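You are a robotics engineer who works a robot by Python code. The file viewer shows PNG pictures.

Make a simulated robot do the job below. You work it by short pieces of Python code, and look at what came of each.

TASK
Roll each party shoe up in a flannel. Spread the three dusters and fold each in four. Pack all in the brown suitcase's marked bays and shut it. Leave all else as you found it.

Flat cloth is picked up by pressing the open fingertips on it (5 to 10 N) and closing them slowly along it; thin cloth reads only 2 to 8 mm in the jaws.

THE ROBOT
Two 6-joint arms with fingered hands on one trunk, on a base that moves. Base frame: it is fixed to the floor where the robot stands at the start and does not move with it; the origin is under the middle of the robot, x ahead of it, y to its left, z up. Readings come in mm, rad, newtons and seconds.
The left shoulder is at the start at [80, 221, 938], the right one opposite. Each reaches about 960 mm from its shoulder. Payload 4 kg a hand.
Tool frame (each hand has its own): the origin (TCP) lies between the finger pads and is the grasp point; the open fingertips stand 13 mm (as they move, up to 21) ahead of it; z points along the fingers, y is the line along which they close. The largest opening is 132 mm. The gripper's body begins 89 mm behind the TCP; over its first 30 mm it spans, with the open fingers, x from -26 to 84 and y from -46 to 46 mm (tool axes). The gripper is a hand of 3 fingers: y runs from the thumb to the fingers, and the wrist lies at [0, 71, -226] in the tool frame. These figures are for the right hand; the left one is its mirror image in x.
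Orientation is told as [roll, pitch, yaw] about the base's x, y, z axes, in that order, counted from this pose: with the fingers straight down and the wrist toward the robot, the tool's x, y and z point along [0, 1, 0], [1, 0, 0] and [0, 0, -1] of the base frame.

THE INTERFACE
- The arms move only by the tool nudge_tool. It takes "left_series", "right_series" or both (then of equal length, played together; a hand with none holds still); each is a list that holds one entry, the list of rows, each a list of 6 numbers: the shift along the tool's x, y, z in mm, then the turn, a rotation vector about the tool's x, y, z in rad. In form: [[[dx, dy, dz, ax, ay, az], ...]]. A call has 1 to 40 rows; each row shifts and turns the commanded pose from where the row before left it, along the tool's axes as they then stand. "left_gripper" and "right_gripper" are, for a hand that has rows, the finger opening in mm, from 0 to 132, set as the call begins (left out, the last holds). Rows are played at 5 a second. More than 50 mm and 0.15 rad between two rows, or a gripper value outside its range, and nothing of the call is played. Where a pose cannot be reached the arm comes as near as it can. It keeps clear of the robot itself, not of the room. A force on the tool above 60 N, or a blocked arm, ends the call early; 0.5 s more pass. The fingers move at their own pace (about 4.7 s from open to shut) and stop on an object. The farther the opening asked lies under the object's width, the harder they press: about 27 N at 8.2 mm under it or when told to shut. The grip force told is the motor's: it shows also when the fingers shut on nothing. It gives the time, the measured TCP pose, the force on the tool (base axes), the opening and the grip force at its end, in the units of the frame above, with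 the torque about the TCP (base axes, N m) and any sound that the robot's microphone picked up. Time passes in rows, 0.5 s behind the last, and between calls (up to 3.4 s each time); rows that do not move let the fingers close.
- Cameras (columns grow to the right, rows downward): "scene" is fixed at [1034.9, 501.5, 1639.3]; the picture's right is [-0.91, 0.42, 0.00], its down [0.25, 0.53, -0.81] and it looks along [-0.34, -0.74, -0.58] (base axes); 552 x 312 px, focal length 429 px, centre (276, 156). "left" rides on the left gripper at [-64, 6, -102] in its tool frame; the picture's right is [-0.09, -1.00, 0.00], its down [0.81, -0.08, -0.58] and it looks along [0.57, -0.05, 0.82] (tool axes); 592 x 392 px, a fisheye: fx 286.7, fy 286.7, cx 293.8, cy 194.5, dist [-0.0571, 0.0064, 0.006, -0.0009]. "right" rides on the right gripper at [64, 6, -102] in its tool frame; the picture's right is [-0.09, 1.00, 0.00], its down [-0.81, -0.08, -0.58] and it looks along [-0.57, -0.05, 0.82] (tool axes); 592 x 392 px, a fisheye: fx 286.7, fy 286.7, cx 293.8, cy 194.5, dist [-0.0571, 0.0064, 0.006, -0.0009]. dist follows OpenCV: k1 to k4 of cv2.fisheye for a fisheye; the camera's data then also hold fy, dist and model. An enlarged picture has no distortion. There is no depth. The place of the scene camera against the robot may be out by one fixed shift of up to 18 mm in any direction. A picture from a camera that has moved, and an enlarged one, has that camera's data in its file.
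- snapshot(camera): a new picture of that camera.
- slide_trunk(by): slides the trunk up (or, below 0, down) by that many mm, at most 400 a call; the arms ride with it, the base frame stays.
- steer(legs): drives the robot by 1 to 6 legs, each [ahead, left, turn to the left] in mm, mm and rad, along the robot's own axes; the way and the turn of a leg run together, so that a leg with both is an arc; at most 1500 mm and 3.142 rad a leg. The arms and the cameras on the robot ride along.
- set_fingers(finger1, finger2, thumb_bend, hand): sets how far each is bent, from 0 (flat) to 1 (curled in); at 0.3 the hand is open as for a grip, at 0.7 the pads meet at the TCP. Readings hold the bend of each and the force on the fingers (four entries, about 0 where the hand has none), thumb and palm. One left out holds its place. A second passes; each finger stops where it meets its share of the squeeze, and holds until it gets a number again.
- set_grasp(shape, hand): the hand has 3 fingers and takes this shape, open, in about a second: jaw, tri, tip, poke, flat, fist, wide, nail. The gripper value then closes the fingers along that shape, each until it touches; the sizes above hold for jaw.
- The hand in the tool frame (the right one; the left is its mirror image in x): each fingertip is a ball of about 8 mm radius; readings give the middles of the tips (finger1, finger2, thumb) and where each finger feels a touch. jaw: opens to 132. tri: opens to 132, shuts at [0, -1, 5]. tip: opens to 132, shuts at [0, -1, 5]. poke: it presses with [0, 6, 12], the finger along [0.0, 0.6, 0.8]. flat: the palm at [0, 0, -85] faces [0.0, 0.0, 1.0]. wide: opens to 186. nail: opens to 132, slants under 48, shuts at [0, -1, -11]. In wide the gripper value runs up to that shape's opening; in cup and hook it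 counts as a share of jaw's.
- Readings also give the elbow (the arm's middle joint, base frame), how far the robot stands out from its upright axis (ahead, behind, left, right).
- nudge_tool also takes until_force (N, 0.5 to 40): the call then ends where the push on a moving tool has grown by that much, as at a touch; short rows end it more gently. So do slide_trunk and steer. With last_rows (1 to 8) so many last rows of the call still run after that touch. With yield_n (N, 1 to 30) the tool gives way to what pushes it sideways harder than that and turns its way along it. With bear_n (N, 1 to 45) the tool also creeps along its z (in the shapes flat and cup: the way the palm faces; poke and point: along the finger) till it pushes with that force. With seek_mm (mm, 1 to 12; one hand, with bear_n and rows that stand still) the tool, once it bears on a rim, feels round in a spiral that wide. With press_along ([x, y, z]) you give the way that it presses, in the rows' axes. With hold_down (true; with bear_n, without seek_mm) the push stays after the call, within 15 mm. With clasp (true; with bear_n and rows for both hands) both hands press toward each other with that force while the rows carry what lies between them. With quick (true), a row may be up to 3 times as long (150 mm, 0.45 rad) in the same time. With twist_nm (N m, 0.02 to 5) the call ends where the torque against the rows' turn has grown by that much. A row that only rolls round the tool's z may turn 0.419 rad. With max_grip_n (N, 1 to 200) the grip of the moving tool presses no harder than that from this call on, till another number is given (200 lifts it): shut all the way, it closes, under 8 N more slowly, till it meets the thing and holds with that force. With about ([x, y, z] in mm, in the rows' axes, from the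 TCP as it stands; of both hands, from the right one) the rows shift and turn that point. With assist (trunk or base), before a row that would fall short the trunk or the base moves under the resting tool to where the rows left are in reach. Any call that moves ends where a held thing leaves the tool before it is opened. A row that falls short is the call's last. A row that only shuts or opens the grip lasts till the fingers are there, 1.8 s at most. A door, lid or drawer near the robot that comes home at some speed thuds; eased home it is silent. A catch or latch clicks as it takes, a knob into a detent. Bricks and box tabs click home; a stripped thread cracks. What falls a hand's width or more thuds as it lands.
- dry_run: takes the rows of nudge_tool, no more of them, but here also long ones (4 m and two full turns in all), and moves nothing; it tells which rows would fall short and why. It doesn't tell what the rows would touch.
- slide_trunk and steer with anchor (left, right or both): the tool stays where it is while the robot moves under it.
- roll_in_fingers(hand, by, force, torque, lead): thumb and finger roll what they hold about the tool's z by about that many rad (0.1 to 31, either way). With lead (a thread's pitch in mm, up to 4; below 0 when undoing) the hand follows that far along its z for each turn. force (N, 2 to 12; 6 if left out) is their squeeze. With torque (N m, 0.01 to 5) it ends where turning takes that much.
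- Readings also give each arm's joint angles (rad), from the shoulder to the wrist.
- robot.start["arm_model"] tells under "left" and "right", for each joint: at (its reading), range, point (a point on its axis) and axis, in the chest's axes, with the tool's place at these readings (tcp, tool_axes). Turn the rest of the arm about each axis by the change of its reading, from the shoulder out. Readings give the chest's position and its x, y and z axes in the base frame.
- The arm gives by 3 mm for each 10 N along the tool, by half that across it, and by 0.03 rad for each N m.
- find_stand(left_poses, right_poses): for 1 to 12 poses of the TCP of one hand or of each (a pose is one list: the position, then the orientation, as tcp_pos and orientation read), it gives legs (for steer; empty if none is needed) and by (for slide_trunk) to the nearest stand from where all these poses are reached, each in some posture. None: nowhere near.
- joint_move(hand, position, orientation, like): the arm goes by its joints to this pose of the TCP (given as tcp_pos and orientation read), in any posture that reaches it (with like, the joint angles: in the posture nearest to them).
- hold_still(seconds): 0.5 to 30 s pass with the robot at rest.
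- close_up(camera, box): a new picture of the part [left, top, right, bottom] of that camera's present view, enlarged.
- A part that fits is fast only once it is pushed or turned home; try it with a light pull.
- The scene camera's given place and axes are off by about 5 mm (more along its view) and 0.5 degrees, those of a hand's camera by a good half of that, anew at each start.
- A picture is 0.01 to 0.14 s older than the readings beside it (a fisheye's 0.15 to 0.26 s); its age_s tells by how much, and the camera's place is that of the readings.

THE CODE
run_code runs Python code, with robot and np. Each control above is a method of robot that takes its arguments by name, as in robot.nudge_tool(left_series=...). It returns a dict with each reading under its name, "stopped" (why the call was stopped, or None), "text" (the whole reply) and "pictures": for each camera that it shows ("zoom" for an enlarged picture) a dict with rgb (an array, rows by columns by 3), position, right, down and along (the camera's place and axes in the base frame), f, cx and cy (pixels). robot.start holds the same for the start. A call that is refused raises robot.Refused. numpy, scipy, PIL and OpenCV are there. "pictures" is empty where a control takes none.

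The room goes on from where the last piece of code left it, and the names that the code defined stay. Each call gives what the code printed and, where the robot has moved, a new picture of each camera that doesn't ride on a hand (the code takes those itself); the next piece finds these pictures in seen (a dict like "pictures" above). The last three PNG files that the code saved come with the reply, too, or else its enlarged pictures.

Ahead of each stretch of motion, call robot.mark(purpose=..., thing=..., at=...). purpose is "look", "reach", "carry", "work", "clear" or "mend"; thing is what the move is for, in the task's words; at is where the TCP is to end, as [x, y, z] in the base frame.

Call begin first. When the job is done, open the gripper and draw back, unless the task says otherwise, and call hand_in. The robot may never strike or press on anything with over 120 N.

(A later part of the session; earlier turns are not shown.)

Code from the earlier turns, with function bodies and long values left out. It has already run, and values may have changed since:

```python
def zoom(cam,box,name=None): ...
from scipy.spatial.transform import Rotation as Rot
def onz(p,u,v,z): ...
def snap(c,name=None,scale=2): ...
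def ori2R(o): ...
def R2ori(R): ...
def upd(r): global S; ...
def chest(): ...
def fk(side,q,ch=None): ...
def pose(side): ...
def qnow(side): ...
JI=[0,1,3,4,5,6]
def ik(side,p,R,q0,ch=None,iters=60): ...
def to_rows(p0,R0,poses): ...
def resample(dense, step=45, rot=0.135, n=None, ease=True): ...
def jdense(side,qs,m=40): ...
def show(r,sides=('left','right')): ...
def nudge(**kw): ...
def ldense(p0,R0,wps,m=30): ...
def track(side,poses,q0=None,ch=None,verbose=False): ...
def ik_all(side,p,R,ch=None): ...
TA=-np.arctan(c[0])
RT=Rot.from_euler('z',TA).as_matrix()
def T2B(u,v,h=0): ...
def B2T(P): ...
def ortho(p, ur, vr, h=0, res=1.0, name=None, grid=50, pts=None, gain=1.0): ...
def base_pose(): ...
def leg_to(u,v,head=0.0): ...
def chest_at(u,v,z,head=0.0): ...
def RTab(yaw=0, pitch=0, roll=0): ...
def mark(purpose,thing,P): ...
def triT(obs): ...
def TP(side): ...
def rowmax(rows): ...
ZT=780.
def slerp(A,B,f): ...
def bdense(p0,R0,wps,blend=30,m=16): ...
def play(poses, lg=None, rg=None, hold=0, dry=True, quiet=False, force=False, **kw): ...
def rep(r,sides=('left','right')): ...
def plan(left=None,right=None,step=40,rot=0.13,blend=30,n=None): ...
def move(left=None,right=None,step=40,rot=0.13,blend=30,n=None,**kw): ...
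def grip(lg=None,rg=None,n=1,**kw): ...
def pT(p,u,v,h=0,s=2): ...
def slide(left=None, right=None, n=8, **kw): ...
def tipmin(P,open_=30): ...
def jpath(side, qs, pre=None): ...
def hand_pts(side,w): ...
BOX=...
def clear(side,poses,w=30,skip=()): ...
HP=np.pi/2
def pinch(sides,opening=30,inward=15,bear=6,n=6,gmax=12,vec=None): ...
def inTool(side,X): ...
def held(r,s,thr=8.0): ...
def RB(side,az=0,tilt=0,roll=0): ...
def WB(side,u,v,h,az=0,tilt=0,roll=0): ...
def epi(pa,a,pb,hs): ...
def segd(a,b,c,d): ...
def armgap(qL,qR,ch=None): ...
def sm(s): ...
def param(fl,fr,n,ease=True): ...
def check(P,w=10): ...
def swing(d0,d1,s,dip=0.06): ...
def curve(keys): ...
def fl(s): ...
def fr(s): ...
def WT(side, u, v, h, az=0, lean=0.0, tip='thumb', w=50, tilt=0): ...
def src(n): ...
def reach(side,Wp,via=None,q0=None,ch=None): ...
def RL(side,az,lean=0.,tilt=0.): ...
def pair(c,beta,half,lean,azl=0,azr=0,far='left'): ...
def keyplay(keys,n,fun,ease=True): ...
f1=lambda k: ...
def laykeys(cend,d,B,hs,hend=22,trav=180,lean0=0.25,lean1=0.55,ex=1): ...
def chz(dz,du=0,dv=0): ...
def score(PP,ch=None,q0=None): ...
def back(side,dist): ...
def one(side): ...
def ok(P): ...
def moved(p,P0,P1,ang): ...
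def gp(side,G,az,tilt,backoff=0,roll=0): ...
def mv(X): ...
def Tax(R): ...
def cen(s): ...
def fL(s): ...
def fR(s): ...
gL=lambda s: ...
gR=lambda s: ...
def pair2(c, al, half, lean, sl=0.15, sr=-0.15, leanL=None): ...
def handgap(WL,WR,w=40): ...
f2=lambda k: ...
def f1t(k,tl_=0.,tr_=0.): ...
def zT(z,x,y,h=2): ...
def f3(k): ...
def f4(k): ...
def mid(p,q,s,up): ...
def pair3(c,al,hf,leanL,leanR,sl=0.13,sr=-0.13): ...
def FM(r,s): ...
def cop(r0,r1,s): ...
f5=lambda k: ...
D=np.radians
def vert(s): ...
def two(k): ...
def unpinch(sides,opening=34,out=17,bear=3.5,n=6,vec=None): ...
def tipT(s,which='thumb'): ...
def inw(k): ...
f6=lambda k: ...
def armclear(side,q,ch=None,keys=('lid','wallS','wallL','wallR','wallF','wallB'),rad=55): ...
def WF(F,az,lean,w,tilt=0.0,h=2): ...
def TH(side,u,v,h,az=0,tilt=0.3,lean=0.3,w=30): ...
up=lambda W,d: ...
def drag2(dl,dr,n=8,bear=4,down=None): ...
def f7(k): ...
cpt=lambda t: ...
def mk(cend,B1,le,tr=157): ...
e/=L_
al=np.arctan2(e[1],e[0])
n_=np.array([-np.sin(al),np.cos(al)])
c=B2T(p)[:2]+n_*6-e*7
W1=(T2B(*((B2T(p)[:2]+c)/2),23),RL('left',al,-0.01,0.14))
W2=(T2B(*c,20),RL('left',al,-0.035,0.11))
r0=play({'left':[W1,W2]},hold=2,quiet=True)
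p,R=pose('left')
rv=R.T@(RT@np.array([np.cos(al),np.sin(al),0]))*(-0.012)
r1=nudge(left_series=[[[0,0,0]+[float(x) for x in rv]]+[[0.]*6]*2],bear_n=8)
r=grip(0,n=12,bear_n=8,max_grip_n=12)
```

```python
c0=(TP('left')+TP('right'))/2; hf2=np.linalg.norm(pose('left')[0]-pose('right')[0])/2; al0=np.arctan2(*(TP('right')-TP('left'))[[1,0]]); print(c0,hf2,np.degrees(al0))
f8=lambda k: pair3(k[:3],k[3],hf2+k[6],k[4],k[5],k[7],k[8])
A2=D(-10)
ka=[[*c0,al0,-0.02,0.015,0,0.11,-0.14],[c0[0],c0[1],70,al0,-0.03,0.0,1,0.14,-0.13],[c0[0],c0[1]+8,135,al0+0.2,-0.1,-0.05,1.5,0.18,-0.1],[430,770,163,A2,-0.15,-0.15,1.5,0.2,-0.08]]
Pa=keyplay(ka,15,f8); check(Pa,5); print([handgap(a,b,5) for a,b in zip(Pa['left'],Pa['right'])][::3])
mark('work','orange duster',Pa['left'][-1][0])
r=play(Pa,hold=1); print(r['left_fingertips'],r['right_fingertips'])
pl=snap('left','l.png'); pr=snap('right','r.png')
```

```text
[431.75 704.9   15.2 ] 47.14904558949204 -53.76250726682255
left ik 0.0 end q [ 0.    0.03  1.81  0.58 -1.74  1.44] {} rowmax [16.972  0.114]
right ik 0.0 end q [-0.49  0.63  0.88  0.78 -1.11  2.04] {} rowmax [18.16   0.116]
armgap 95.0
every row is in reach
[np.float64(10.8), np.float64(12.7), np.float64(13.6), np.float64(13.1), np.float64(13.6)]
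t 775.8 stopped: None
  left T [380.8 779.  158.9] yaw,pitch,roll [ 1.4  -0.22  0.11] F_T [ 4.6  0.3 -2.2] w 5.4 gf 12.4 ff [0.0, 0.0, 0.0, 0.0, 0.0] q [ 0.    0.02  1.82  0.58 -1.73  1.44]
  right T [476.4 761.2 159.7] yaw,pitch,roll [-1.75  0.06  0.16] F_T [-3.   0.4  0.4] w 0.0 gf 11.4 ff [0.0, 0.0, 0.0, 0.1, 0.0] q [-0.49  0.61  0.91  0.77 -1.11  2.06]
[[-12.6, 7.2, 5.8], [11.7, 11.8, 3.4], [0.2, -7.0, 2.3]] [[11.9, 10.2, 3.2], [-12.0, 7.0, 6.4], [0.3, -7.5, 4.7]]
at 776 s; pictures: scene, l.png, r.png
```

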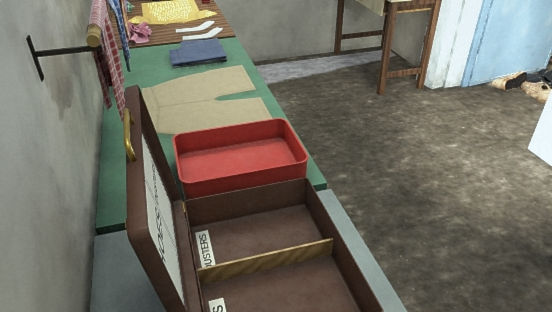

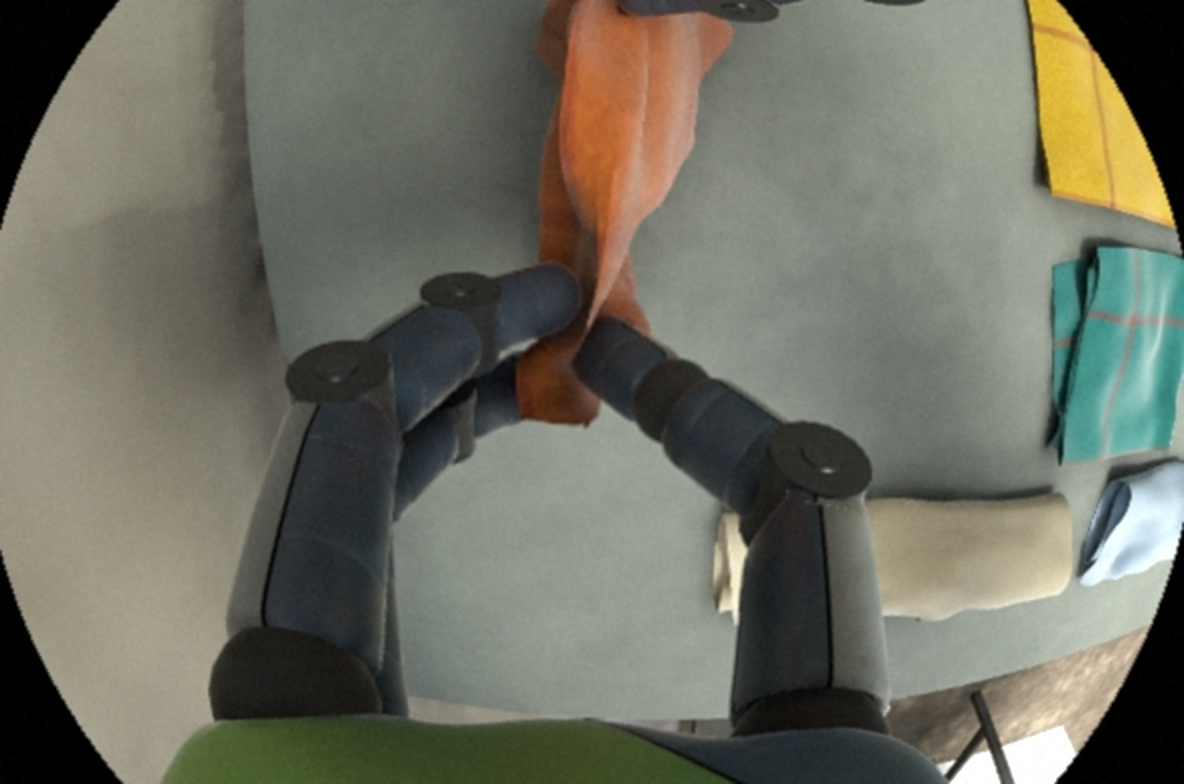

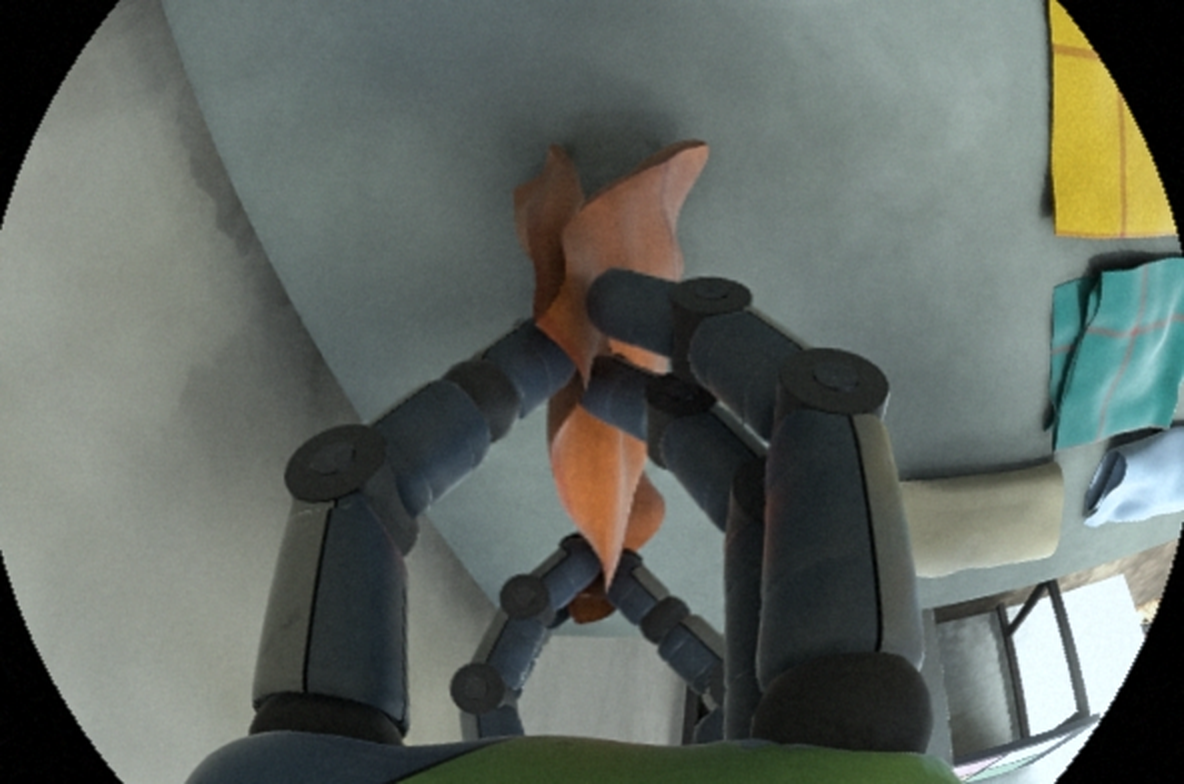

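```python
d2=np.array([np.sin(A2),-np.cos(A2)]); c1=np.array([430,770.]); cp=lambda t: list(c1+d2*t)
kb=[cp(0)+[160,A2,-0.15,-0.15,1,0.2,-0.08],cp(46)+[136,A2,-0.2,-0.22,1,0.2,-0.08],cp(104)+[88,A2,-0.27,-0.3,1,0.2,-0.08],cp(152)+[40,A2,-0.3,-0.33,1,0.2,-0.08],cp(172)+[26,A2,-0.3,-0.33,1,0.2,-0.08]]
Pb=keyplay(kb,14,f8); check(Pb,5); print(min(handgap(a,b,5) for a,b in zip(Pb['left'],Pb['right'])))
mark('work','orange duster',Pb['left'][-1][0])
r=play(Pb)
pl=snap('left','l.png'); pr=snap('right','r.png')
```

```text
left ik 0.0 end q [-0.52  0.09  1.34  0.35 -1.16  1.73] {} rowmax [19.675  0.02 ]
right ik 0.0 end q [-0.15  0.43  0.73  1.13 -1.16  1.41] {} rowmax [19.675  0.023]
armgap 96.0
every row is in reach
13.5
t 779.6 stopped: None
  left T [352.7 607.8  26.3] yaw,pitch,roll [ 1.4  -0.25  0.26] F_T [ 4.1  0.  -1.2] w 5.3 gf 11.9 ff [0.1, 0.1, 0.1, 0.1, 0.1] q [-0.52  0.09  1.36  0.35 -1.17  1.73]
  right T [448.9 592.   25.8] yaw,pitch,roll [-1.73  0.03  0.34] F_T [-2.8  0.8  1.4] w 0.0 gf 12.1 ff [0.0, 0.0, 0.0, 0.0, 0.0] q [-0.15  0.44  0.73  1.13 -1.17  1.41]
at 780 s; pictures: scene, l.png, r.png
```

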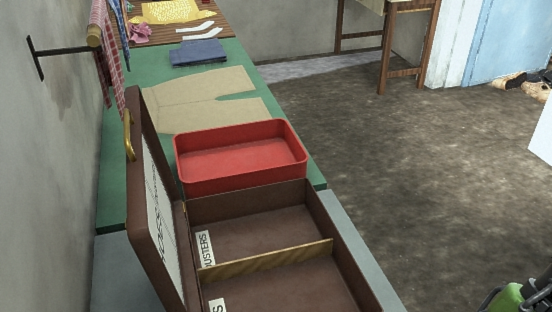

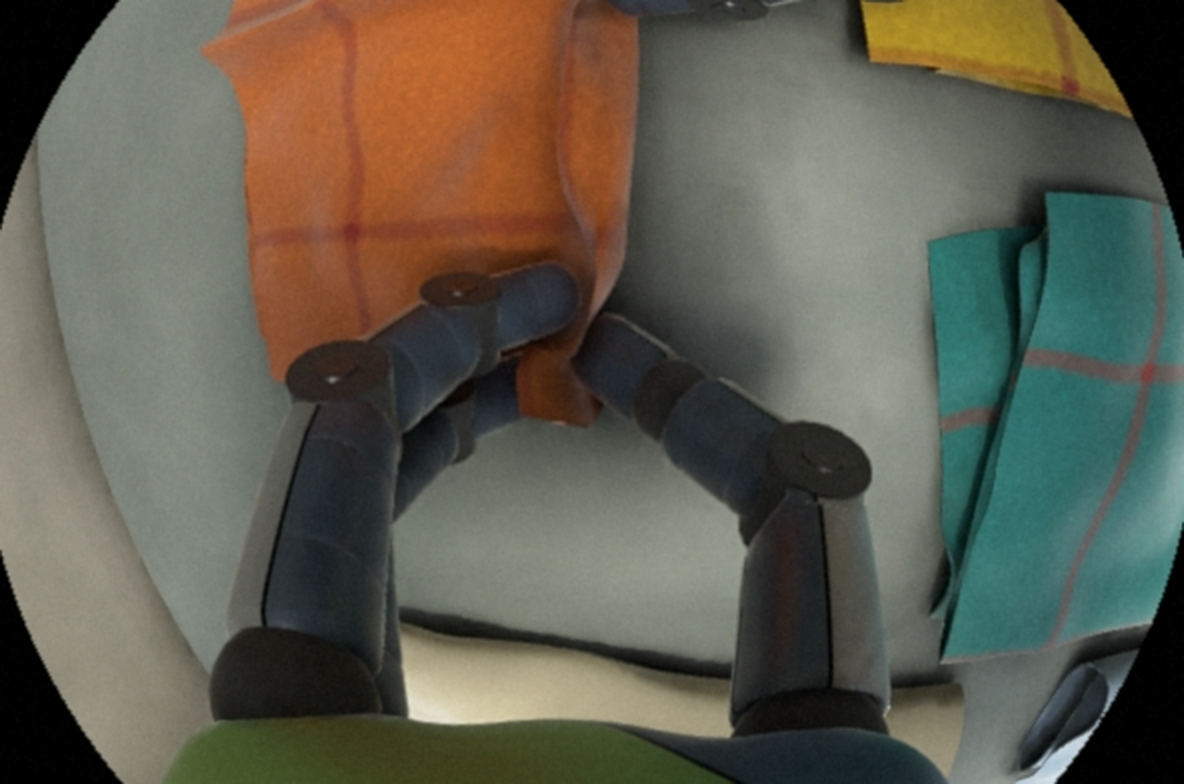

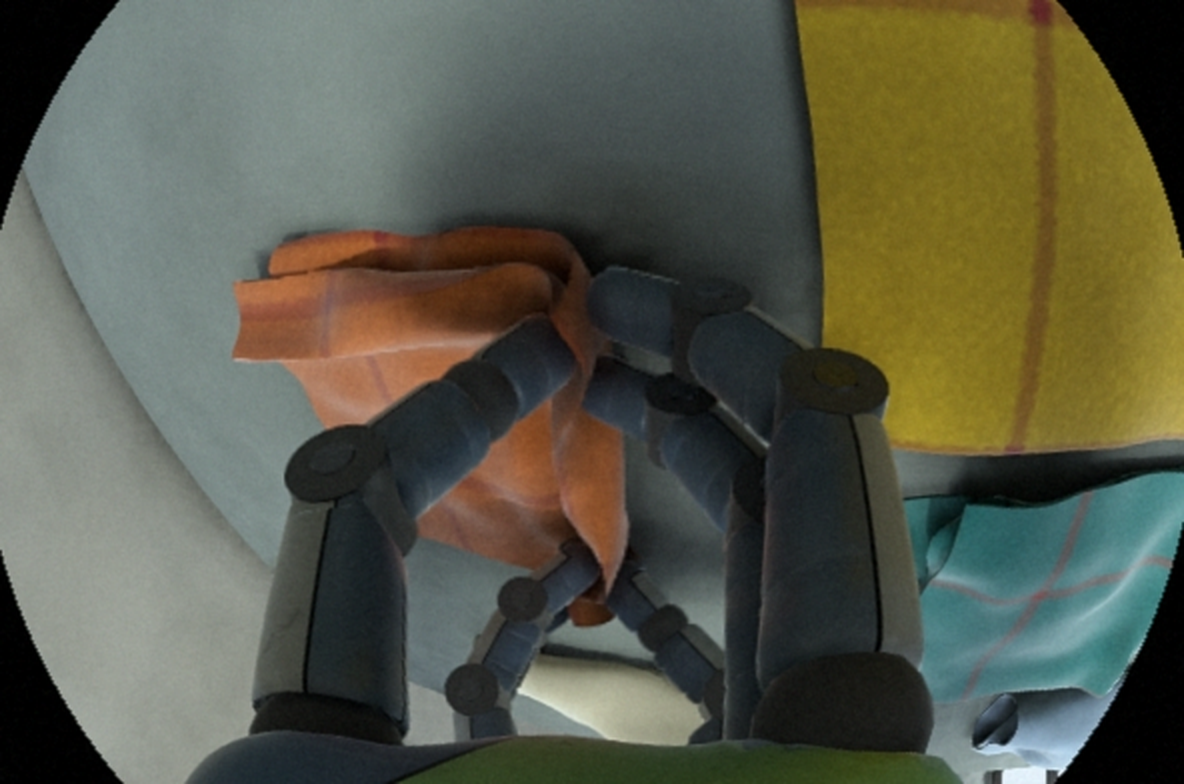

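```python
BOX['lid']=((430,520),(-318,144),(100,460))
def bay(u,h,ln,v=-192,al=-HP,sl=0.22,sr=-0.04): return [u,v,h,al,ln,ln,1,sl,sr]
print(B2T(chest()[0]))
bv=B2T(chest()[0])[1]
for v0 in (200,130,60):
  for dz in (-40,0,40,80):
    ch=chz(dz,0,v0-bv); o=[]
    q={'left':np.array(qnow('left')),'right':np.array(qnow('right'))}
    for k in (bay(300,262,-0.3,v=-60,al=-1.1),bay(340,262,-0.3),bay(385,158,-0.3),bay(200,34,-0.28)):
        W=f8(k); t=[]
        for s in W:
            q[s],e=ik(s,*W[s],q[s],ch,150); t.append('%d/%.2f/%.2f/%.2f'%(e,q[s][JI[2]],q[s][JI[4]],q[s][JI[5]]))
        o.append(' '.join(t))
    print(v0,dz,' | '.join(o))
for k in (bay(340,262,-0.3),bay(385,158,-0.3),bay(200,34,-0.28)):
    W=f8(k); print(clear('left',[W['left']],28),clear('right',[W['right']],28),handgap(W['left'],W['right'],28))
```

```text
[-120.796  600.003  710.8  ]
200 -40 0/1.72/-1.99/1.51 0/2.30/-1.53/2.39 | 0/0.98/-1.89/0.95 0/2.18/-1.38/2.55 | 7/0.32/-1.48/0.70 0/1.86/-1.08/2.41 | 0/0.67/-1.36/0.90 0/1.79/-1.16/1.78
200 0 0/1.66/-1.89/1.46 0/2.22/-1.44/2.29 | 0/0.89/-1.80/0.90 0/2.10/-1.28/2.48 | 29/0.09/-1.32/0.63 0/1.75/-0.99/2.33 | 785/0.43/-1.29/-3.00 0/1.65/-1.10/1.67
200 40 0/1.58/-1.80/1.41 0/2.13/-1.36/2.20 | 0/0.76/-1.69/0.85 0/2.01/-1.19/2.40 | 44/0.03/-1.24/0.60 0/1.64/-0.90/2.23 | 31/0.49/-1.18/0.82 0/1.49/-1.04/1.56
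200 80 0/1.49/-1.70/1.36 0/2.03/-1.28/2.11 | 0/0.57/-1.55/0.79 0/1.91/-1.10/2.31 | 57/0.57/-1.42/0.69 0/1.51/-0.82/2.12 | 55/0.57/-1.15/0.82 0/1.31/-0.99/1.43
130 -40 28/1.91/-2.01/1.46 0/2.38/-1.40/2.52 | 18/1.31/-2.01/0.96 0/2.29/-1.30/2.68 | 0/0.88/-1.76/0.74 0/1.96/-0.99/2.57 | 0/1.09/-1.54/0.92 0/1.89/-1.00/1.83
130 0 0/1.85/-1.99/1.40 0/2.29/-1.29/2.44 | 0/1.24/-1.97/0.91 0/2.21/-1.19/2.61 | 0/0.71/-1.63/0.68 0/1.86/-0.89/2.49 | 0/0.90/-1.41/0.86 0/1.75/-0.94/1.72
130 40 0/1.78/-1.89/1.35 0/2.20/-1.20/2.35 | 0/1.15/-1.87/0.86 0/2.12/-1.08/2.54 | 0/0.40/-1.43/0.60 0/1.74/-0.80/2.40 | 0/0.63/-1.24/0.77 0/1.60/-0.89/1.60
130 80 0/1.69/-1.79/1.30 0/2.09/-1.11/2.26 | 0/1.04/-1.77/0.81 0/2.02/-0.98/2.46 | 19/0.43/-1.40/0.59 0/1.61/-0.71/2.30 | 15/0.39/-1.09/0.69 0/1.42/-0.84/1.46
60 -40 64/2.08/-2.01/1.39 0/2.41/-1.27/2.71 | 68/1.55/-2.01/0.93 0/2.37/-1.22/2.86 | 0/1.19/-1.91/0.71 0/2.03/-0.91/2.78 | 0/1.35/-1.64/0.89 0/1.96/-0.74/1.98
60 0 24/2.01/-2.01/1.32 0/2.32/-1.15/2.65 | 33/1.48/-2.01/0.88 0/2.29/-1.09/2.81 | 0/1.07/-1.80/0.67 0/1.93/-0.80/2.73 | 0/1.20/-1.53/0.83 0/1.82/-0.68/1.85
60 40 0/1.93/-1.97/1.26 0/2.22/-1.04/2.57 | 0/1.40/-2.00/0.82 0/2.19/-0.97/2.75 | 0/0.92/-1.68/0.61 0/1.81/-0.69/2.66 | 0/1.02/-1.40/0.77 0/1.66/-0.63/1.70
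60 80 0/1.85/-1.87/1.21 0/2.12/-0.93/2.50 | 0/1.31/-1.90/0.77 0/2.09/-0.86/2.69 | 0/0.71/-1.54/0.55 0/1.68/-0.59/2.57 | 0/0.77/-1.25/0.69 0/1.49/-0.59/1.52
{} {} 10.0
{'lid': (-15.7, 0)} {'lid': (-7.0, 0)} 10.0
{'wallF': (19.1, 0), 'div': (7.5, 0)} {'wallR': (9.6, 0), 'wallF': (18.7, 0)} 10.0
at 780 s; pictures: none, as the robot has not moved
```

```python
ps=snap('scene','s.png'); pl=snap('left','l.png'); pr=snap('right','r.png')
print(TP('left'),TP('right'),hf2)
```

```text
[352.7 607.8  26.3] [448.9 592.   25.8] 47.14904558949204
at 780 s; pictures: s.png, l.png, r.png
```

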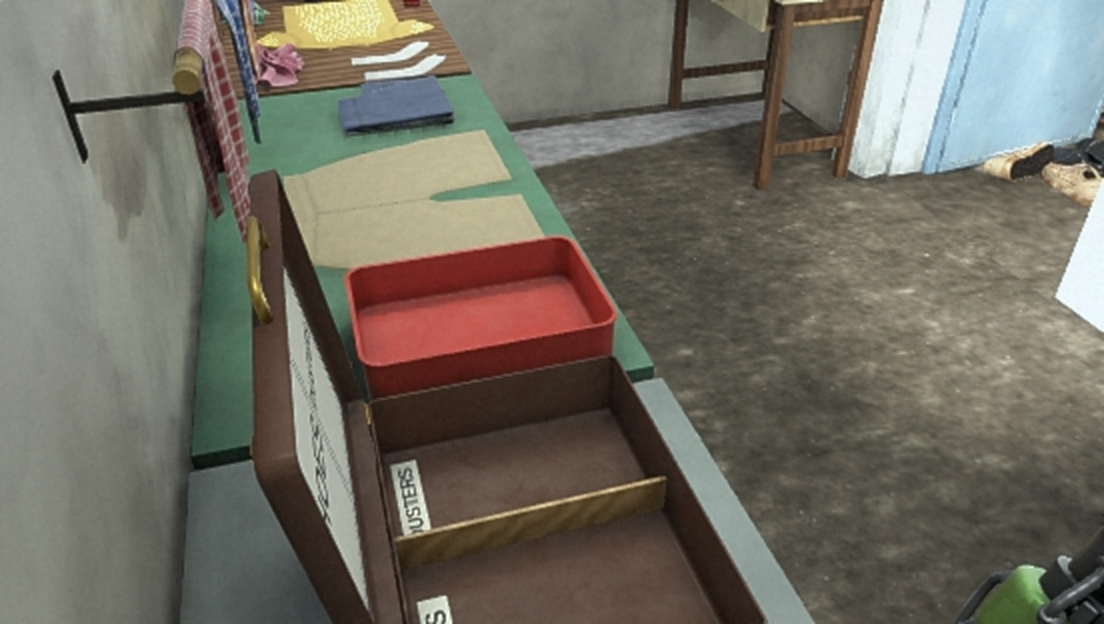

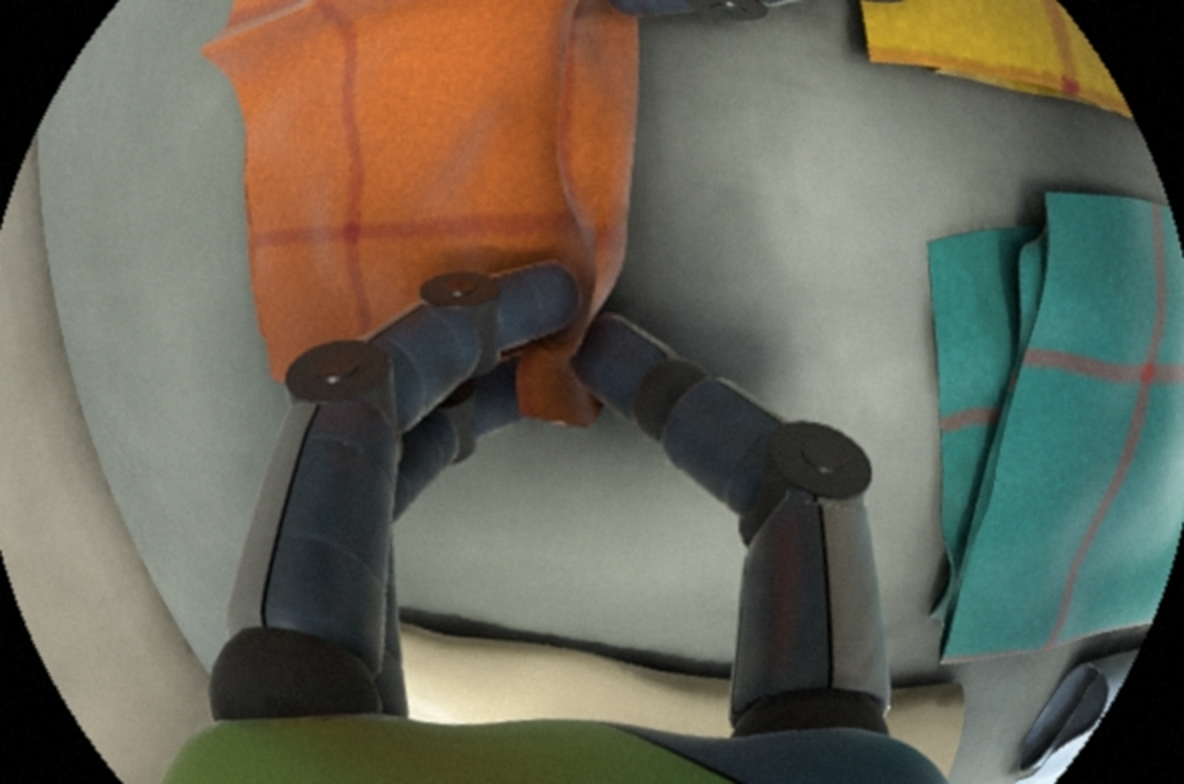

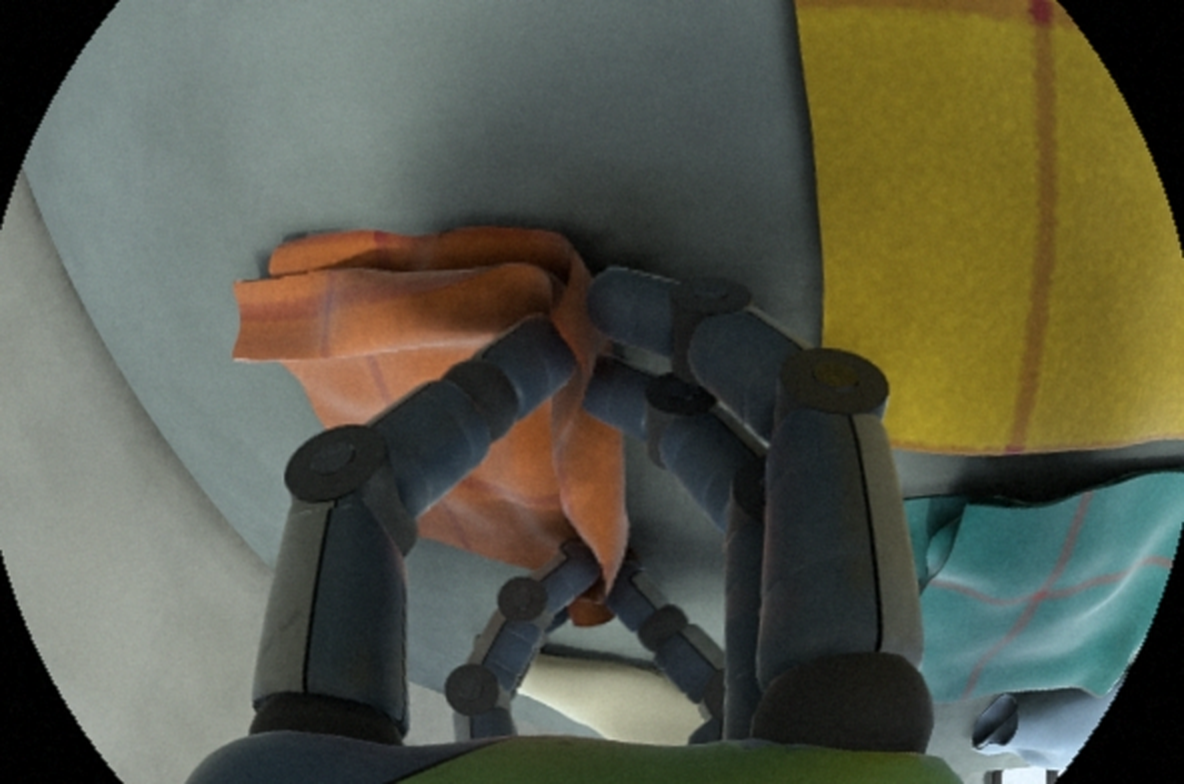

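```python
z1=zoom('scene',[110,70,260,220],'z1.png'); z2=zoom('scene',[110,162,260,312],'z2.png'); z3=zoom('scene',[240,162,390,312],'z3.png')
```

```text
at 780 s; pictures: z1.png, z2.png, z3.png
```

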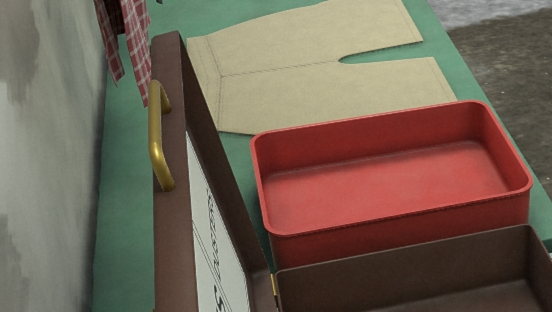

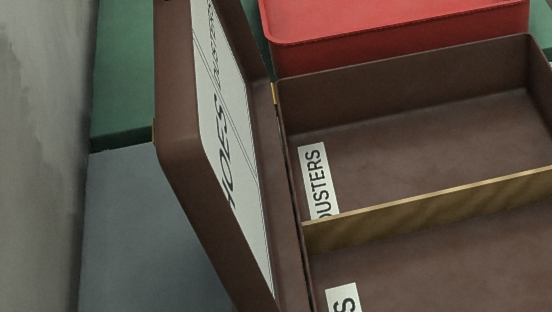

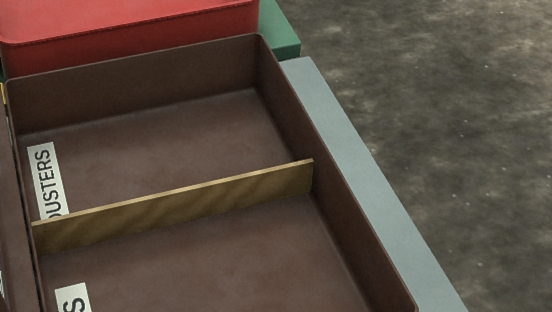

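```python
def onv(p,x,y,v,s=2):
    a=B2T(onz(p,x/s,y/s,ZT)); c=B2T(np.array(p['position'])); t=(v-c[1])/(a[1]-c[1]); return (c+t*(a-c)).round(1)
print('cam',B2T(np.array(ps['position'])))
for nm,(x,y) in dict(hinge=(365,402),rimtop=(276,171),backtop=(251,176),frontcorner=(612,356),floorfront=(610,404)).items(): print(nm,onv(ps,x,y,-318))
for nm,(x,y) in dict(rimtopL=(275,490),backtopL=(254,470)).items(): print(nm,onv(ps,x,y,146))
print(onv(z1,178,31,-318,1),onv(z1,150,40,-318,1),onv(z1,270,272,-318,1))
```

```text
cam [445.652 574.252 859.3  ]
hinge [ 443.4 -318.    97.3]
rimtop [ 495.2 -318.   442.8]
backtop [ 521.7 -318.   440.6]
frontcorner [  95.2 -318.    97.3]
floorfront [  94.4 -318.     6.1]
rimtopL [511.3 146.  432.7]
backtopL [520.5 146.  454.2]
[ 495.2 -318.   444.2] [ 524.4 -318.   438. ] [ 444.3 -318.    98.4]
at 780 s; pictures: none, as the robot has not moved
```

```python
BOX['lid']=((436,470),(-320,146),(100,170))
for i,h0 in enumerate(range(170,450,56)):
    u0=440+(h0-100)*52/343.
    BOX['lid%d'%i]=((u0-3,u0+45),(-320,146),(h0,h0+56))
LK=tuple(k for k in BOX if k.startswith('lid'))+('wallS','wallL','wallR','wallF','wallB')
pL,pR=TP('left'),TP('right'); c0=(pL+pR)/2; print(c0,np.degrees(np.arctan2(*(pR-pL)[[1,0]])),np.linalg.norm(pR-pL)/2)
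al0=np.arctan2(*(pR-pL)[[1,0]])
k0=[*c0,al0,-0.3,-0.33,1,0.2,-0.08]
W=f8(np.array(k0)); 
for s in W: print(s,(W[s][0]-pose(s)[0]).round(1),Rot.from_matrix(W[s][1].T@pose(s)[1]).as_rotvec().round(3))
keys=[k0,[c0[0]+3,c0[1]+22,75,al0,-0.22,-0.24,1,0.2,-0.08],[c0[0],c0[1]+25,175,D(-18),-0.1,-0.1,1,0.2,-0.07],[370,520,255,D(-50),-0.08,-0.08,1,0.21,-0.05],[340,380,280,D(-80),-0.08,-0.08,1,0.22,-0.04],[335,278,280,-HP,-0.08,-0.08,1,0.22,-0.04]]
P=keyplay(keys,28,f8); check(P); print(score(P)); print(min(handgap(a,b,10) for a,b in zip(P['left'],P['right'])))
qE={s:track(s,P[s])[0][-1] for s in P}
for dz in (0,20,40):
    ch=chz(dz,0,-470)
    k2=[bay(335,280,-0.08),bay(372,215,-0.08),bay(378,160,-0.1),bay(340,115,-0.15),bay(280,65,-0.24),bay(235,34,-0.28),bay(195,34,-0.28)]
    P2=keyplay(k2,20,f8); print(dz,score(P2,ch,qE),[clear(s,P2[s],10) for s in P2])
    for s in P2:
        Q,_=track(s,P2[s],qE[s],ch); print('  ',s,[armclear(s,q,ch,LK,45) for q in Q[[0,5,8,19]]])
```

```text
[400.8  599.9   26.05] -9.32705417718581 48.74507667447041
left [ 0.5 -0.2 -0.2] [ 0.005 -0.005  0.011]
right [-0.6  0.1  0.2] [ 0.002 -0.001  0.002]
left ik 64.4 end q [-0.8   0.73  1.08  0.65 -2.01  0.96] {} rowmax [24.087  0.113]
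right ik 0.0 end q [ 0.5  -0.03  2.2   0.37 -1.48  2.76] {} rowmax [32.964  0.114]
armgap 67.0
left hand would fall short: row 15, 16, 17, 18, 19, 20 (row 15: joint 5 at its end (1 is at the shoulder); short by 10.0 mm and 0.052 rad; the last pose is in reach with the trunk moved by 50.0 mm; with assist the robot looks for a place from which the rows are in reach)
{'left': (64.4, 'q5', 2.01, 'q6', 1.72, 'elb', 1.08), 'right': (0.0, 'q5', 1.48, 'q6', 2.84, 'elb', 0.78)}
10.0
0 {'left': (11.2, 'q5', 2.01, 'q6', 0.93, 'elb', 0.21), 'right': (0.0, 'q5', 1.45, 'q6', 2.76, 'elb', 1.72)} [{'wallF': (16.7, 19), 'div': (7.1, 19), 'lid': (14.0, 8), 'lid0': (10.3, 6), 'lid1': (19.7, 6), 'lid2': (0.8, 7), 'lid3': (-12.2, 6), 'lid4': (-4.2, 6)}, {'wallR': (9.6, 16), 'wallF': (16.3, 19), 'lid': (15.8, 8), 'lid0': (10.6, 6), 'lid1': (19.8, 6)}]
   left [{'lid4': 53}, {'lid2': 47, 'lid3': 9, 'lid4': 10}, {'lid1': 52, 'lid2': 19, 'lid3': 21, 'lid4': 35}, {}]
   right [{}, {}, {}, {}]
20 {'left': (14.2, 'q5', 1.99, 'q6', 0.89, 'elb', 0.13), 'right': (0.0, 'q5', 1.4, 'q6', 2.73, 'elb', 1.64)} [{'wallF': (16.7, 19), 'div': (7.1, 19), 'lid': (14.0, 8), 'lid0': (10.3, 6), 'lid1': (19.7, 6), 'lid2': (0.8, 7), 'lid3': (-12.2, 6), 'lid4': (-4.2, 6)}, {'wallR': (9.6, 16), 'wallF': (16.3, 19), 'lid': (15.8, 8), 'lid0': (10.6, 6), 'lid1': (19.8, 6)}]
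   left [{'lid4': 53}, {'lid2': 47, 'lid3': 9, 'lid4': 10}, {'lid2': 30, 'lid3': 30, 'lid4': 42}, {}]
   right [{}, {}, {}, {}]
40 {'left': (794.7, 'q5', 1.95, 'q6', 3.0, 'elb', 0.03), 'right': (0.0, 'q5', 1.34, 'q6', 2.71, 'elb', 1.56)} [{'wallF': (16.7, 19), 'div': (7.1, 19), 'lid': (14.0, 8), 'lid0': (10.3, 6), 'lid1': (19.7, 6), 'lid2': (0.8, 7), 'lid3': (-12.2, 6), 'lid4': (-4.2, 6)}, {'wallR': (9.6, 16), 'wallF': (16.3, 19), 'lid': (15.8, 8), 'lid0': (10.6, 6), 'lid1': (19.8, 6)}]
   left [{'lid4': 53}, {'lid2': 51, 'lid3': 14, 'lid4': 14}, {'lid2': 35, 'lid3': 34, 'lid4': 44}, {}]
   right [{}, {}, {}, {}]
at 780 s; pictures: scene
```

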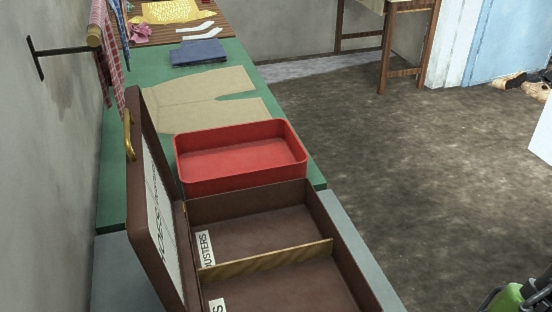

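```python
def evalbay(dv,dz,ln0,us=372,ue=195,q0=None,htop=215):
    ch=chz(dz,0,dv)
    k2=[bay(335,htop,ln0),bay(us-4,195,ln0),bay(us,160,ln0),bay(us-38,115,min(ln0,-0.2)),bay(ue+70,62,-0.26),bay(ue,34,-0.28)]
    P2=keyplay(k2,20,f8); q0=q0 or qE
    sc=score(P2,ch,q0); cl={s:min([v[0] for k,v in clear(s,P2[s],10).items() if k.startswith('lid')]+[25]) for s in P2}
    Q,_=track('left',P2['left'],q0['left'],ch); ac=min(min(list(armclear('left',q,ch,LK,45).values())+[60]) for q in Q)
    return sc,cl,ac
for dv in (-430,-470,-510,-550):
  for dz in (-20,0,20):
    for ln0 in (-0.2,-0.3):
        print(dv,dz,ln0,*evalbay(dv,dz,ln0))
```

```text
-430 -20 -0.2 {'left': (910.5, 'q5', 1.96, 'q6', 3.0, 'elb', 0.04), 'right': (0.0, 'q5', 1.26, 'q6', 2.57, 'elb', 1.77)} {'left': 17.4, 'right': 21.2} 32
-430 -20 -0.3 {'left': (0.1, 'q5', 1.8, 'q6', 0.89, 'elb', 0.55), 'right': (0.0, 'q5', 1.16, 'q6', 2.49, 'elb', 1.77)} {'left': 25, 'right': 25} 54
-430 0 -0.2 {'left': (14.4, 'q5', 1.76, 'q6', 0.85, 'elb', 0.03), 'right': (0.0, 'q5', 1.21, 'q6', 2.53, 'elb', 1.7)} {'left': 17.4, 'right': 21.2} 34
-430 0 -0.3 {'left': (0.1, 'q5', 1.75, 'q6', 0.85, 'elb', 0.34), 'right': (0.0, 'q5', 1.12, 'q6', 2.45, 'elb', 1.7)} {'left': 25, 'right': 25} 54
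-430 20 -0.2 {'left': (45.3, 'q5', 1.7, 'q6', 0.78, 'elb', 0.03), 'right': (0.0, 'q5', 1.15, 'q6', 2.5, 'elb', 1.63)} {'left': 17.4, 'right': 21.2} 40
-430 20 -0.3 {'left': (45.3, 'q5', 1.69, 'q6', 0.81, 'elb', 0.03), 'right': (0.0, 'q5', 1.07, 'q6', 2.41, 'elb', 1.63)} {'left': 25, 'right': 25} 55
-470 -20 -0.2 {'left': (0.1, 'q5', 1.92, 'q6', 0.9, 'elb', 0.71), 'right': (0.1, 'q5', 1.21, 'q6', 2.66, 'elb', 1.83)} {'left': 17.4, 'right': 21.2} 31
-470 -20 -0.3 {'left': (0.1, 'q5', 1.9, 'q6', 0.9, 'elb', 0.86), 'right': (0.0, 'q5', 1.11, 'q6', 2.58, 'elb', 1.83)} {'left': 25, 'right': 25} 54
-470 0 -0.2 {'left': (0.1, 'q5', 1.87, 'q6', 0.87, 'elb', 0.59), 'right': (0.0, 'q5', 1.16, 'q6', 2.63, 'elb', 1.76)} {'left': 17.4, 'right': 21.2} 31
-470 0 -0.3 {'left': (0.1, 'q5', 1.85, 'q6', 0.87, 'elb', 0.77), 'right': (0.0, 'q5', 1.05, 'q6', 2.54, 'elb', 1.76)} {'left': 25, 'right': 25} 54
-470 20 -0.2 {'left': (0.1, 'q5', 1.82, 'q6', 0.83, 'elb', 0.41), 'right': (0.0, 'q5', 1.1, 'q6', 2.6, 'elb', 1.68)} {'left': 17.4, 'right': 21.2} 31
-470 20 -0.3 {'left': (0.1, 'q5', 1.79, 'q6', 0.83, 'elb', 0.66), 'right': (0.0, 'q5', 1.0, 'q6', 2.5, 'elb', 1.68)} {'left': 25, 'right': 25} 54
-510 -20 -0.2 {'left': (0.1, 'q5', 2.01, 'q6', 0.89, 'elb', 0.94), 'right': (0.1, 'q5', 1.17, 'q6', 2.76, 'elb', 1.87)} {'left': 17.4, 'right': 21.2} 31
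-510 -20 -0.3 {'left': (0.1, 'q5', 1.97, 'q6', 0.89, 'elb', 1.05), 'right': (0.1, 'q5', 1.05, 'q6', 2.69, 'elb', 1.87)} {'left': 25, 'right': 25} 54
-510 0 -0.2 {'left': (0.1, 'q5', 1.96, 'q6', 0.86, 'elb', 0.86), 'right': (0.1, 'q5', 1.11, 'q6', 2.73, 'elb', 1.8)} {'left': 17.4, 'right': 21.2} 31
-510 0 -0.3 {'left': (0.1, 'q5', 1.92, 'q6', 0.86, 'elb', 0.98), 'right': (0.1, 'q5', 0.99, 'q6', 2.66, 'elb', 1.8)} {'left': 25, 'right': 25} 54
-510 20 -0.2 {'left': (0.1, 'q5', 1.91, 'q6', 0.83, 'elb', 0.77), 'right': (0.0, 'q5', 1.05, 'q6', 2.71, 'elb', 1.72)} {'left': 17.4, 'right': 21.2} 31
-510 20 -0.3 {'left': (0.1, 'q5', 1.87, 'q6', 0.83, 'elb', 0.9), 'right': (0.0, 'q5', 0.94, 'q6', 2.62, 'elb', 1.72)} {'left': 25, 'right': 25} 54
-550 -20 -0.2 {'left': (27.0, 'q5', 2.01, 'q6', 0.86, 'elb', 1.1), 'right': (0.1, 'q5', 1.13, 'q6', 2.88, 'elb', 1.9)} {'left': 17.4, 'right': 21.2} 31
-550 -20 -0.3 {'left': (11.8, 'q5', 2.01, 'q6', 0.86, 'elb', 1.2), 'right': (0.1, 'q5', 0.99, 'q6', 2.82, 'elb', 1.9)} {'left': 25, 'right': 25} 54
-550 0 -0.2 {'left': (9.2, 'q5', 2.01, 'q6', 0.83, 'elb', 1.04), 'right': (0.1, 'q5', 1.07, 'q6', 2.86, 'elb', 1.83)} {'left': 17.4, 'right': 21.2} 31
-550 0 -0.3 {'left': (0.1, 'q5', 1.99, 'q6', 0.83, 'elb', 1.14), 'right': (0.1, 'q5', 0.93, 'q6', 2.8, 'elb', 1.83)} {'left': 25, 'right': 25} 54
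-550 20 -0.2 {'left': (0.1, 'q5', 1.98, 'q6', 0.8, 'elb', 0.96), 'right': (0.1, 'q5', 1.01, 'q6', 2.84, 'elb', 1.75)} {'left': 17.4, 'right': 21.2} 31
-550 20 -0.3 {'left': (0.1, 'q5', 1.94, 'q6', 0.8, 'elb', 1.07), 'right': (0.1, 'q5', 0.87, 'q6', 2.77, 'elb', 1.75)} {'left': 25, 'right': 25} 54
at 780 s; pictures: none, as the robot has not moved
```

```python
mark('carry','orange duster to the DUSTERS bay',T2B(335,278,285))
ch=chz(70)
k0=[c0[0],c0[1],c0[2]+70,al0,-0.3,-0.33,1,0.2,-0.08]
keys=[k0,[c0[0],c0[1]+18,170,D(-13),-0.28,-0.29,1,0.2,-0.08],[385,575,235,D(-35),-0.28,-0.28,1,0.2,-0.06],[360,480,275,D(-65),-0.3,-0.3,1,0.21,-0.05],[340,370,285,D(-85),-0.3,-0.3,1,0.22,-0.04],bay(335,285,-0.3,v=278)]
P=keyplay(keys,26,f8); print(score(P,ch)); print(min(handgap(a,b,10) for a,b in zip(P['left'],P['right'])))
```

```text
{'left': (0.0, 'q5', 2.0, 'q6', 1.73, 'elb', 1.15), 'right': (0.0, 'q5', 1.23, 'q6', 2.72, 'elb', 0.79)}
10.0
at 780 s; pictures: none, as the robot has not moved
```

```python
r=upd(robot.slide_trunk(by=70)); rep(r)
print(ok(P))
keys=[k0,[c0[0],c0[1]+18,165,D(-13),-0.28,-0.29,1,0.2,-0.08],[390,570,220,D(-35),-0.29,-0.29,1,0.2,-0.06],[368,470,262,D(-65),-0.3,-0.3,1,0.21,-0.05],[345,365,280,D(-85),-0.3,-0.3,1,0.22,-0.04],bay(335,285,-0.3,v=278)]
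P=keyplay(keys,26,f8); print(score(P),ok(P))
if ok(P)[0]:
    r=play(P)
    print(r['left_fingertips'],r['right_fingertips'])
pl=snap('left','l.png'); pr=snap('right','r.png')
```

```text
t 781.1 stopped: None
  left T [352.6 607.6  95.7] yaw,pitch,roll [ 1.4  -0.25  0.26] F_T [ 4.2  0.2 -2.4] w 5.3 gf 12.4 ff [0.1, 0.0, 0.1, 0.0, 0.1] q [-0.52  0.09  1.36  0.35 -1.17  1.73]
  right T [448.5 591.4  95.3] yaw,pitch,roll [-1.73  0.03  0.34] F_T [-2.5  0.1  0.8] w 0.0 gf 11.7 ff [0.0, 0.0, 0.0, 0.0, 0.1] q [-0.15  0.43  0.74  1.13 -1.17  1.41]
(True, 'every row is in reach')
{'left': (0.0, 'q5', 1.97, 'q6', 1.73, 'elb', 1.15), 'right': (0.0, 'q5', 1.22, 'q6', 2.69, 'elb', 0.79)} (True, 'every row is in reach')
t 787.6 stopped: None
  left T [332.7 326.2 283.4] yaw,pitch,roll [-0.07 -0.29 -0.22] F_T [ 1.1 -0.1 -1.3] w 5.1 gf 12.6 ff [0.0, 0.0, 0.0, 0.0, 0.0] q [-0.87  0.6   1.16  0.44 -1.87  0.87]
  right T [333.4 232.3 283.9] yaw,pitch,roll [-3.14 -0.3   0.05] F_T [-1.   0.7  0.1] w 0.0 gf 12.4 ff [0.0, 0.0, 0.0, 0.0, 0.0] q [ 0.57 -0.23  2.13  0.58 -1.06  2.52]
[[-12.6, 7.2, 5.8], [11.7, 11.8, 3.4], [0.2, -7.0, 2.3]] [[11.9, 10.2, 3.2], [-12.1, 7.1, 7.1], [0.3, -7.5, 4.7]]
at 788 s; pictures: scene, l.png, r.png
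```

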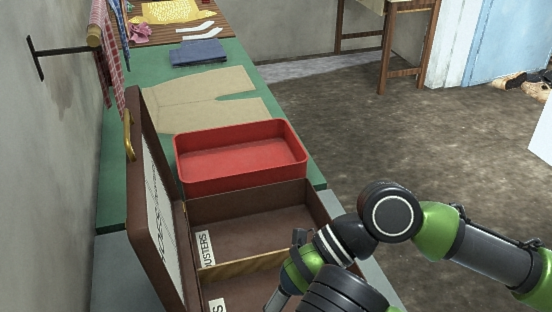

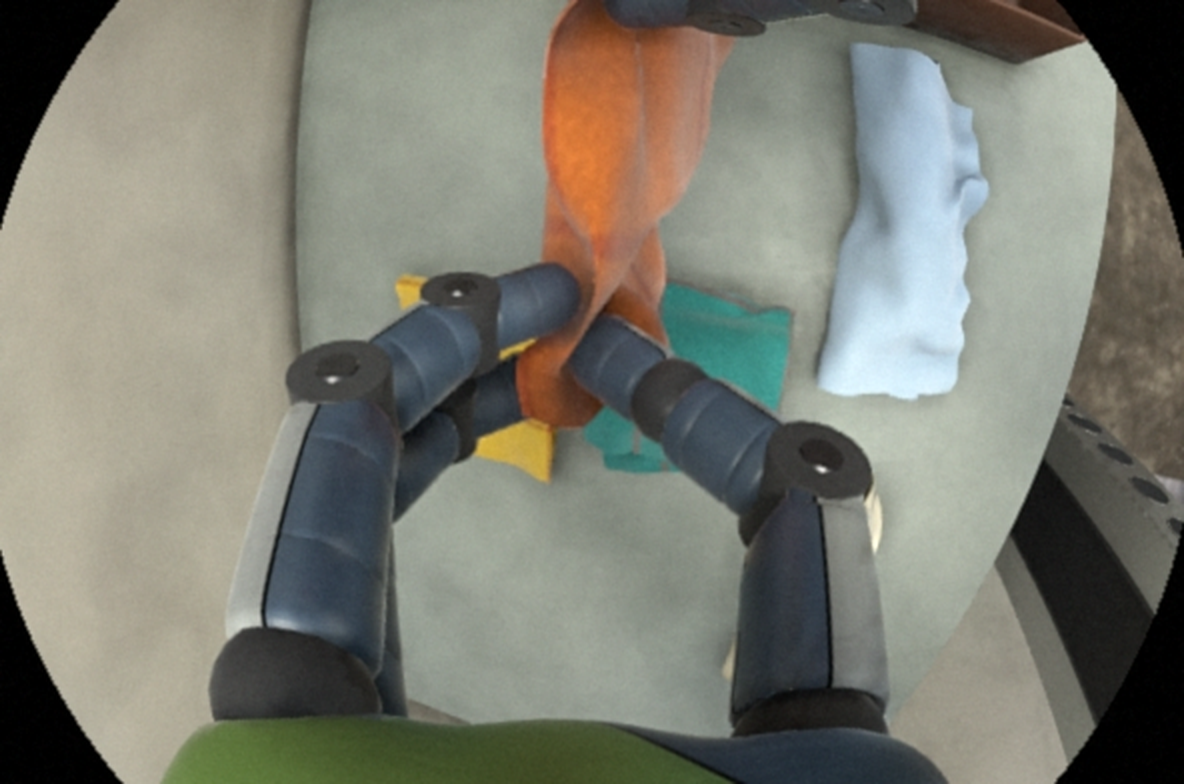

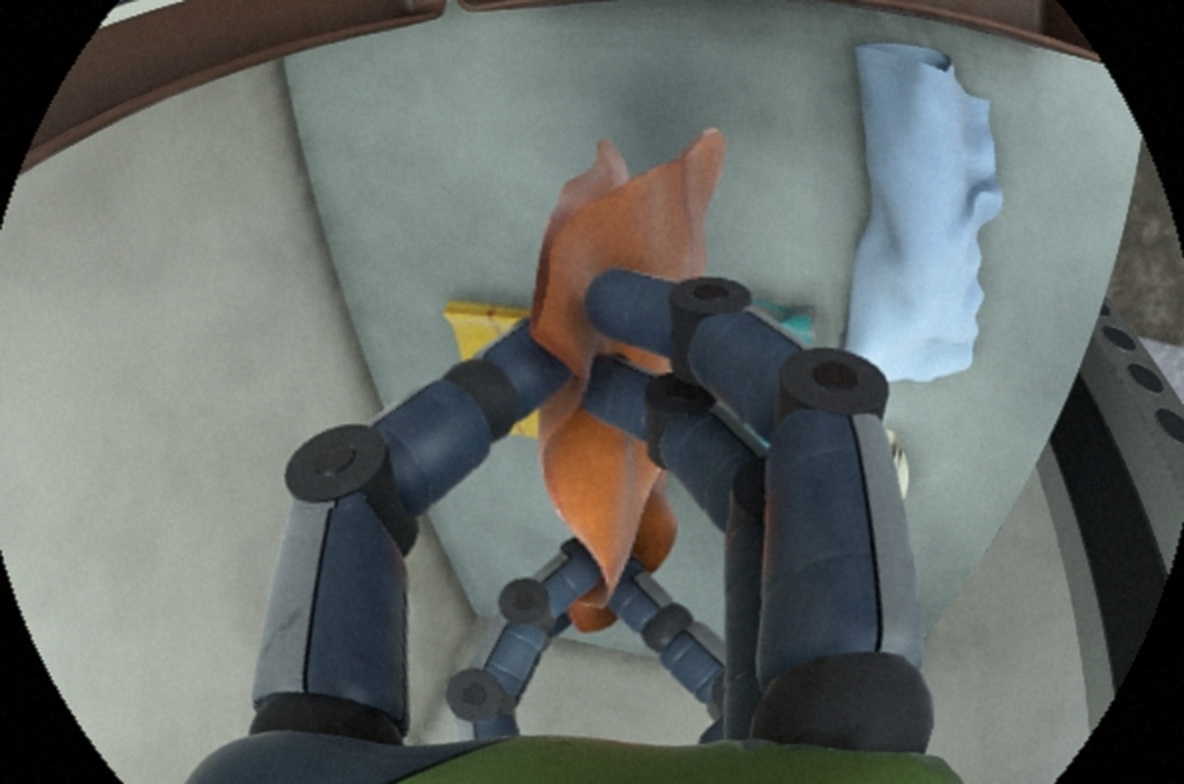

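```python
b,h=base_pose(); print(B2T(np.r_[b,0]),h-TA)
for s in ('left','right'):
    print(s,[armclear(s,qnow(s),chz(0,0,dv),LK,50) for dv in (-200,-350,-470)])
mark('carry','orange duster to the DUSTERS bay',T2B(335,-192,285))
r=upd(robot.steer(legs=[leg_to(-122,130)])); rep(r)
b,h=base_pose(); print(B2T(np.r_[b,0]),h-TA)
pl=snap('left','l.png'); pr=snap('right','r.png'); ps=snap('scene','s.png')
```

```text
[-121.759  598.341 -780.   ] -0.0007288148967446451
left [{}, {}, {}]
right [{}, {}, {}]
t 791.3 stopped: None
  left T [ 334.2 -145.7  283.4] yaw,pitch,roll [-0.06 -0.29 -0.22] F_T [ 1.2  0.2 -1.4] w 5.1 gf 12.3 ff [0.1, 0.0, 0.0, 0.0, 0.0] q [-0.87  0.6   1.16  0.44 -1.87  0.87]
  right T [ 334.6 -239.5  283.8] yaw,pitch,roll [-3.13 -0.3   0.05] F_T [-0.4  0.8  0.1] w 0.0 gf 11.8 ff [0.0, 0.0, 0.1, 0.1, 0.1] q [ 0.57 -0.23  2.13  0.58 -1.06  2.52]
[-121.186  125.051 -780.   ] 0.002510061617287146
at 791 s; pictures: scene, l.png, r.png, s.png
```

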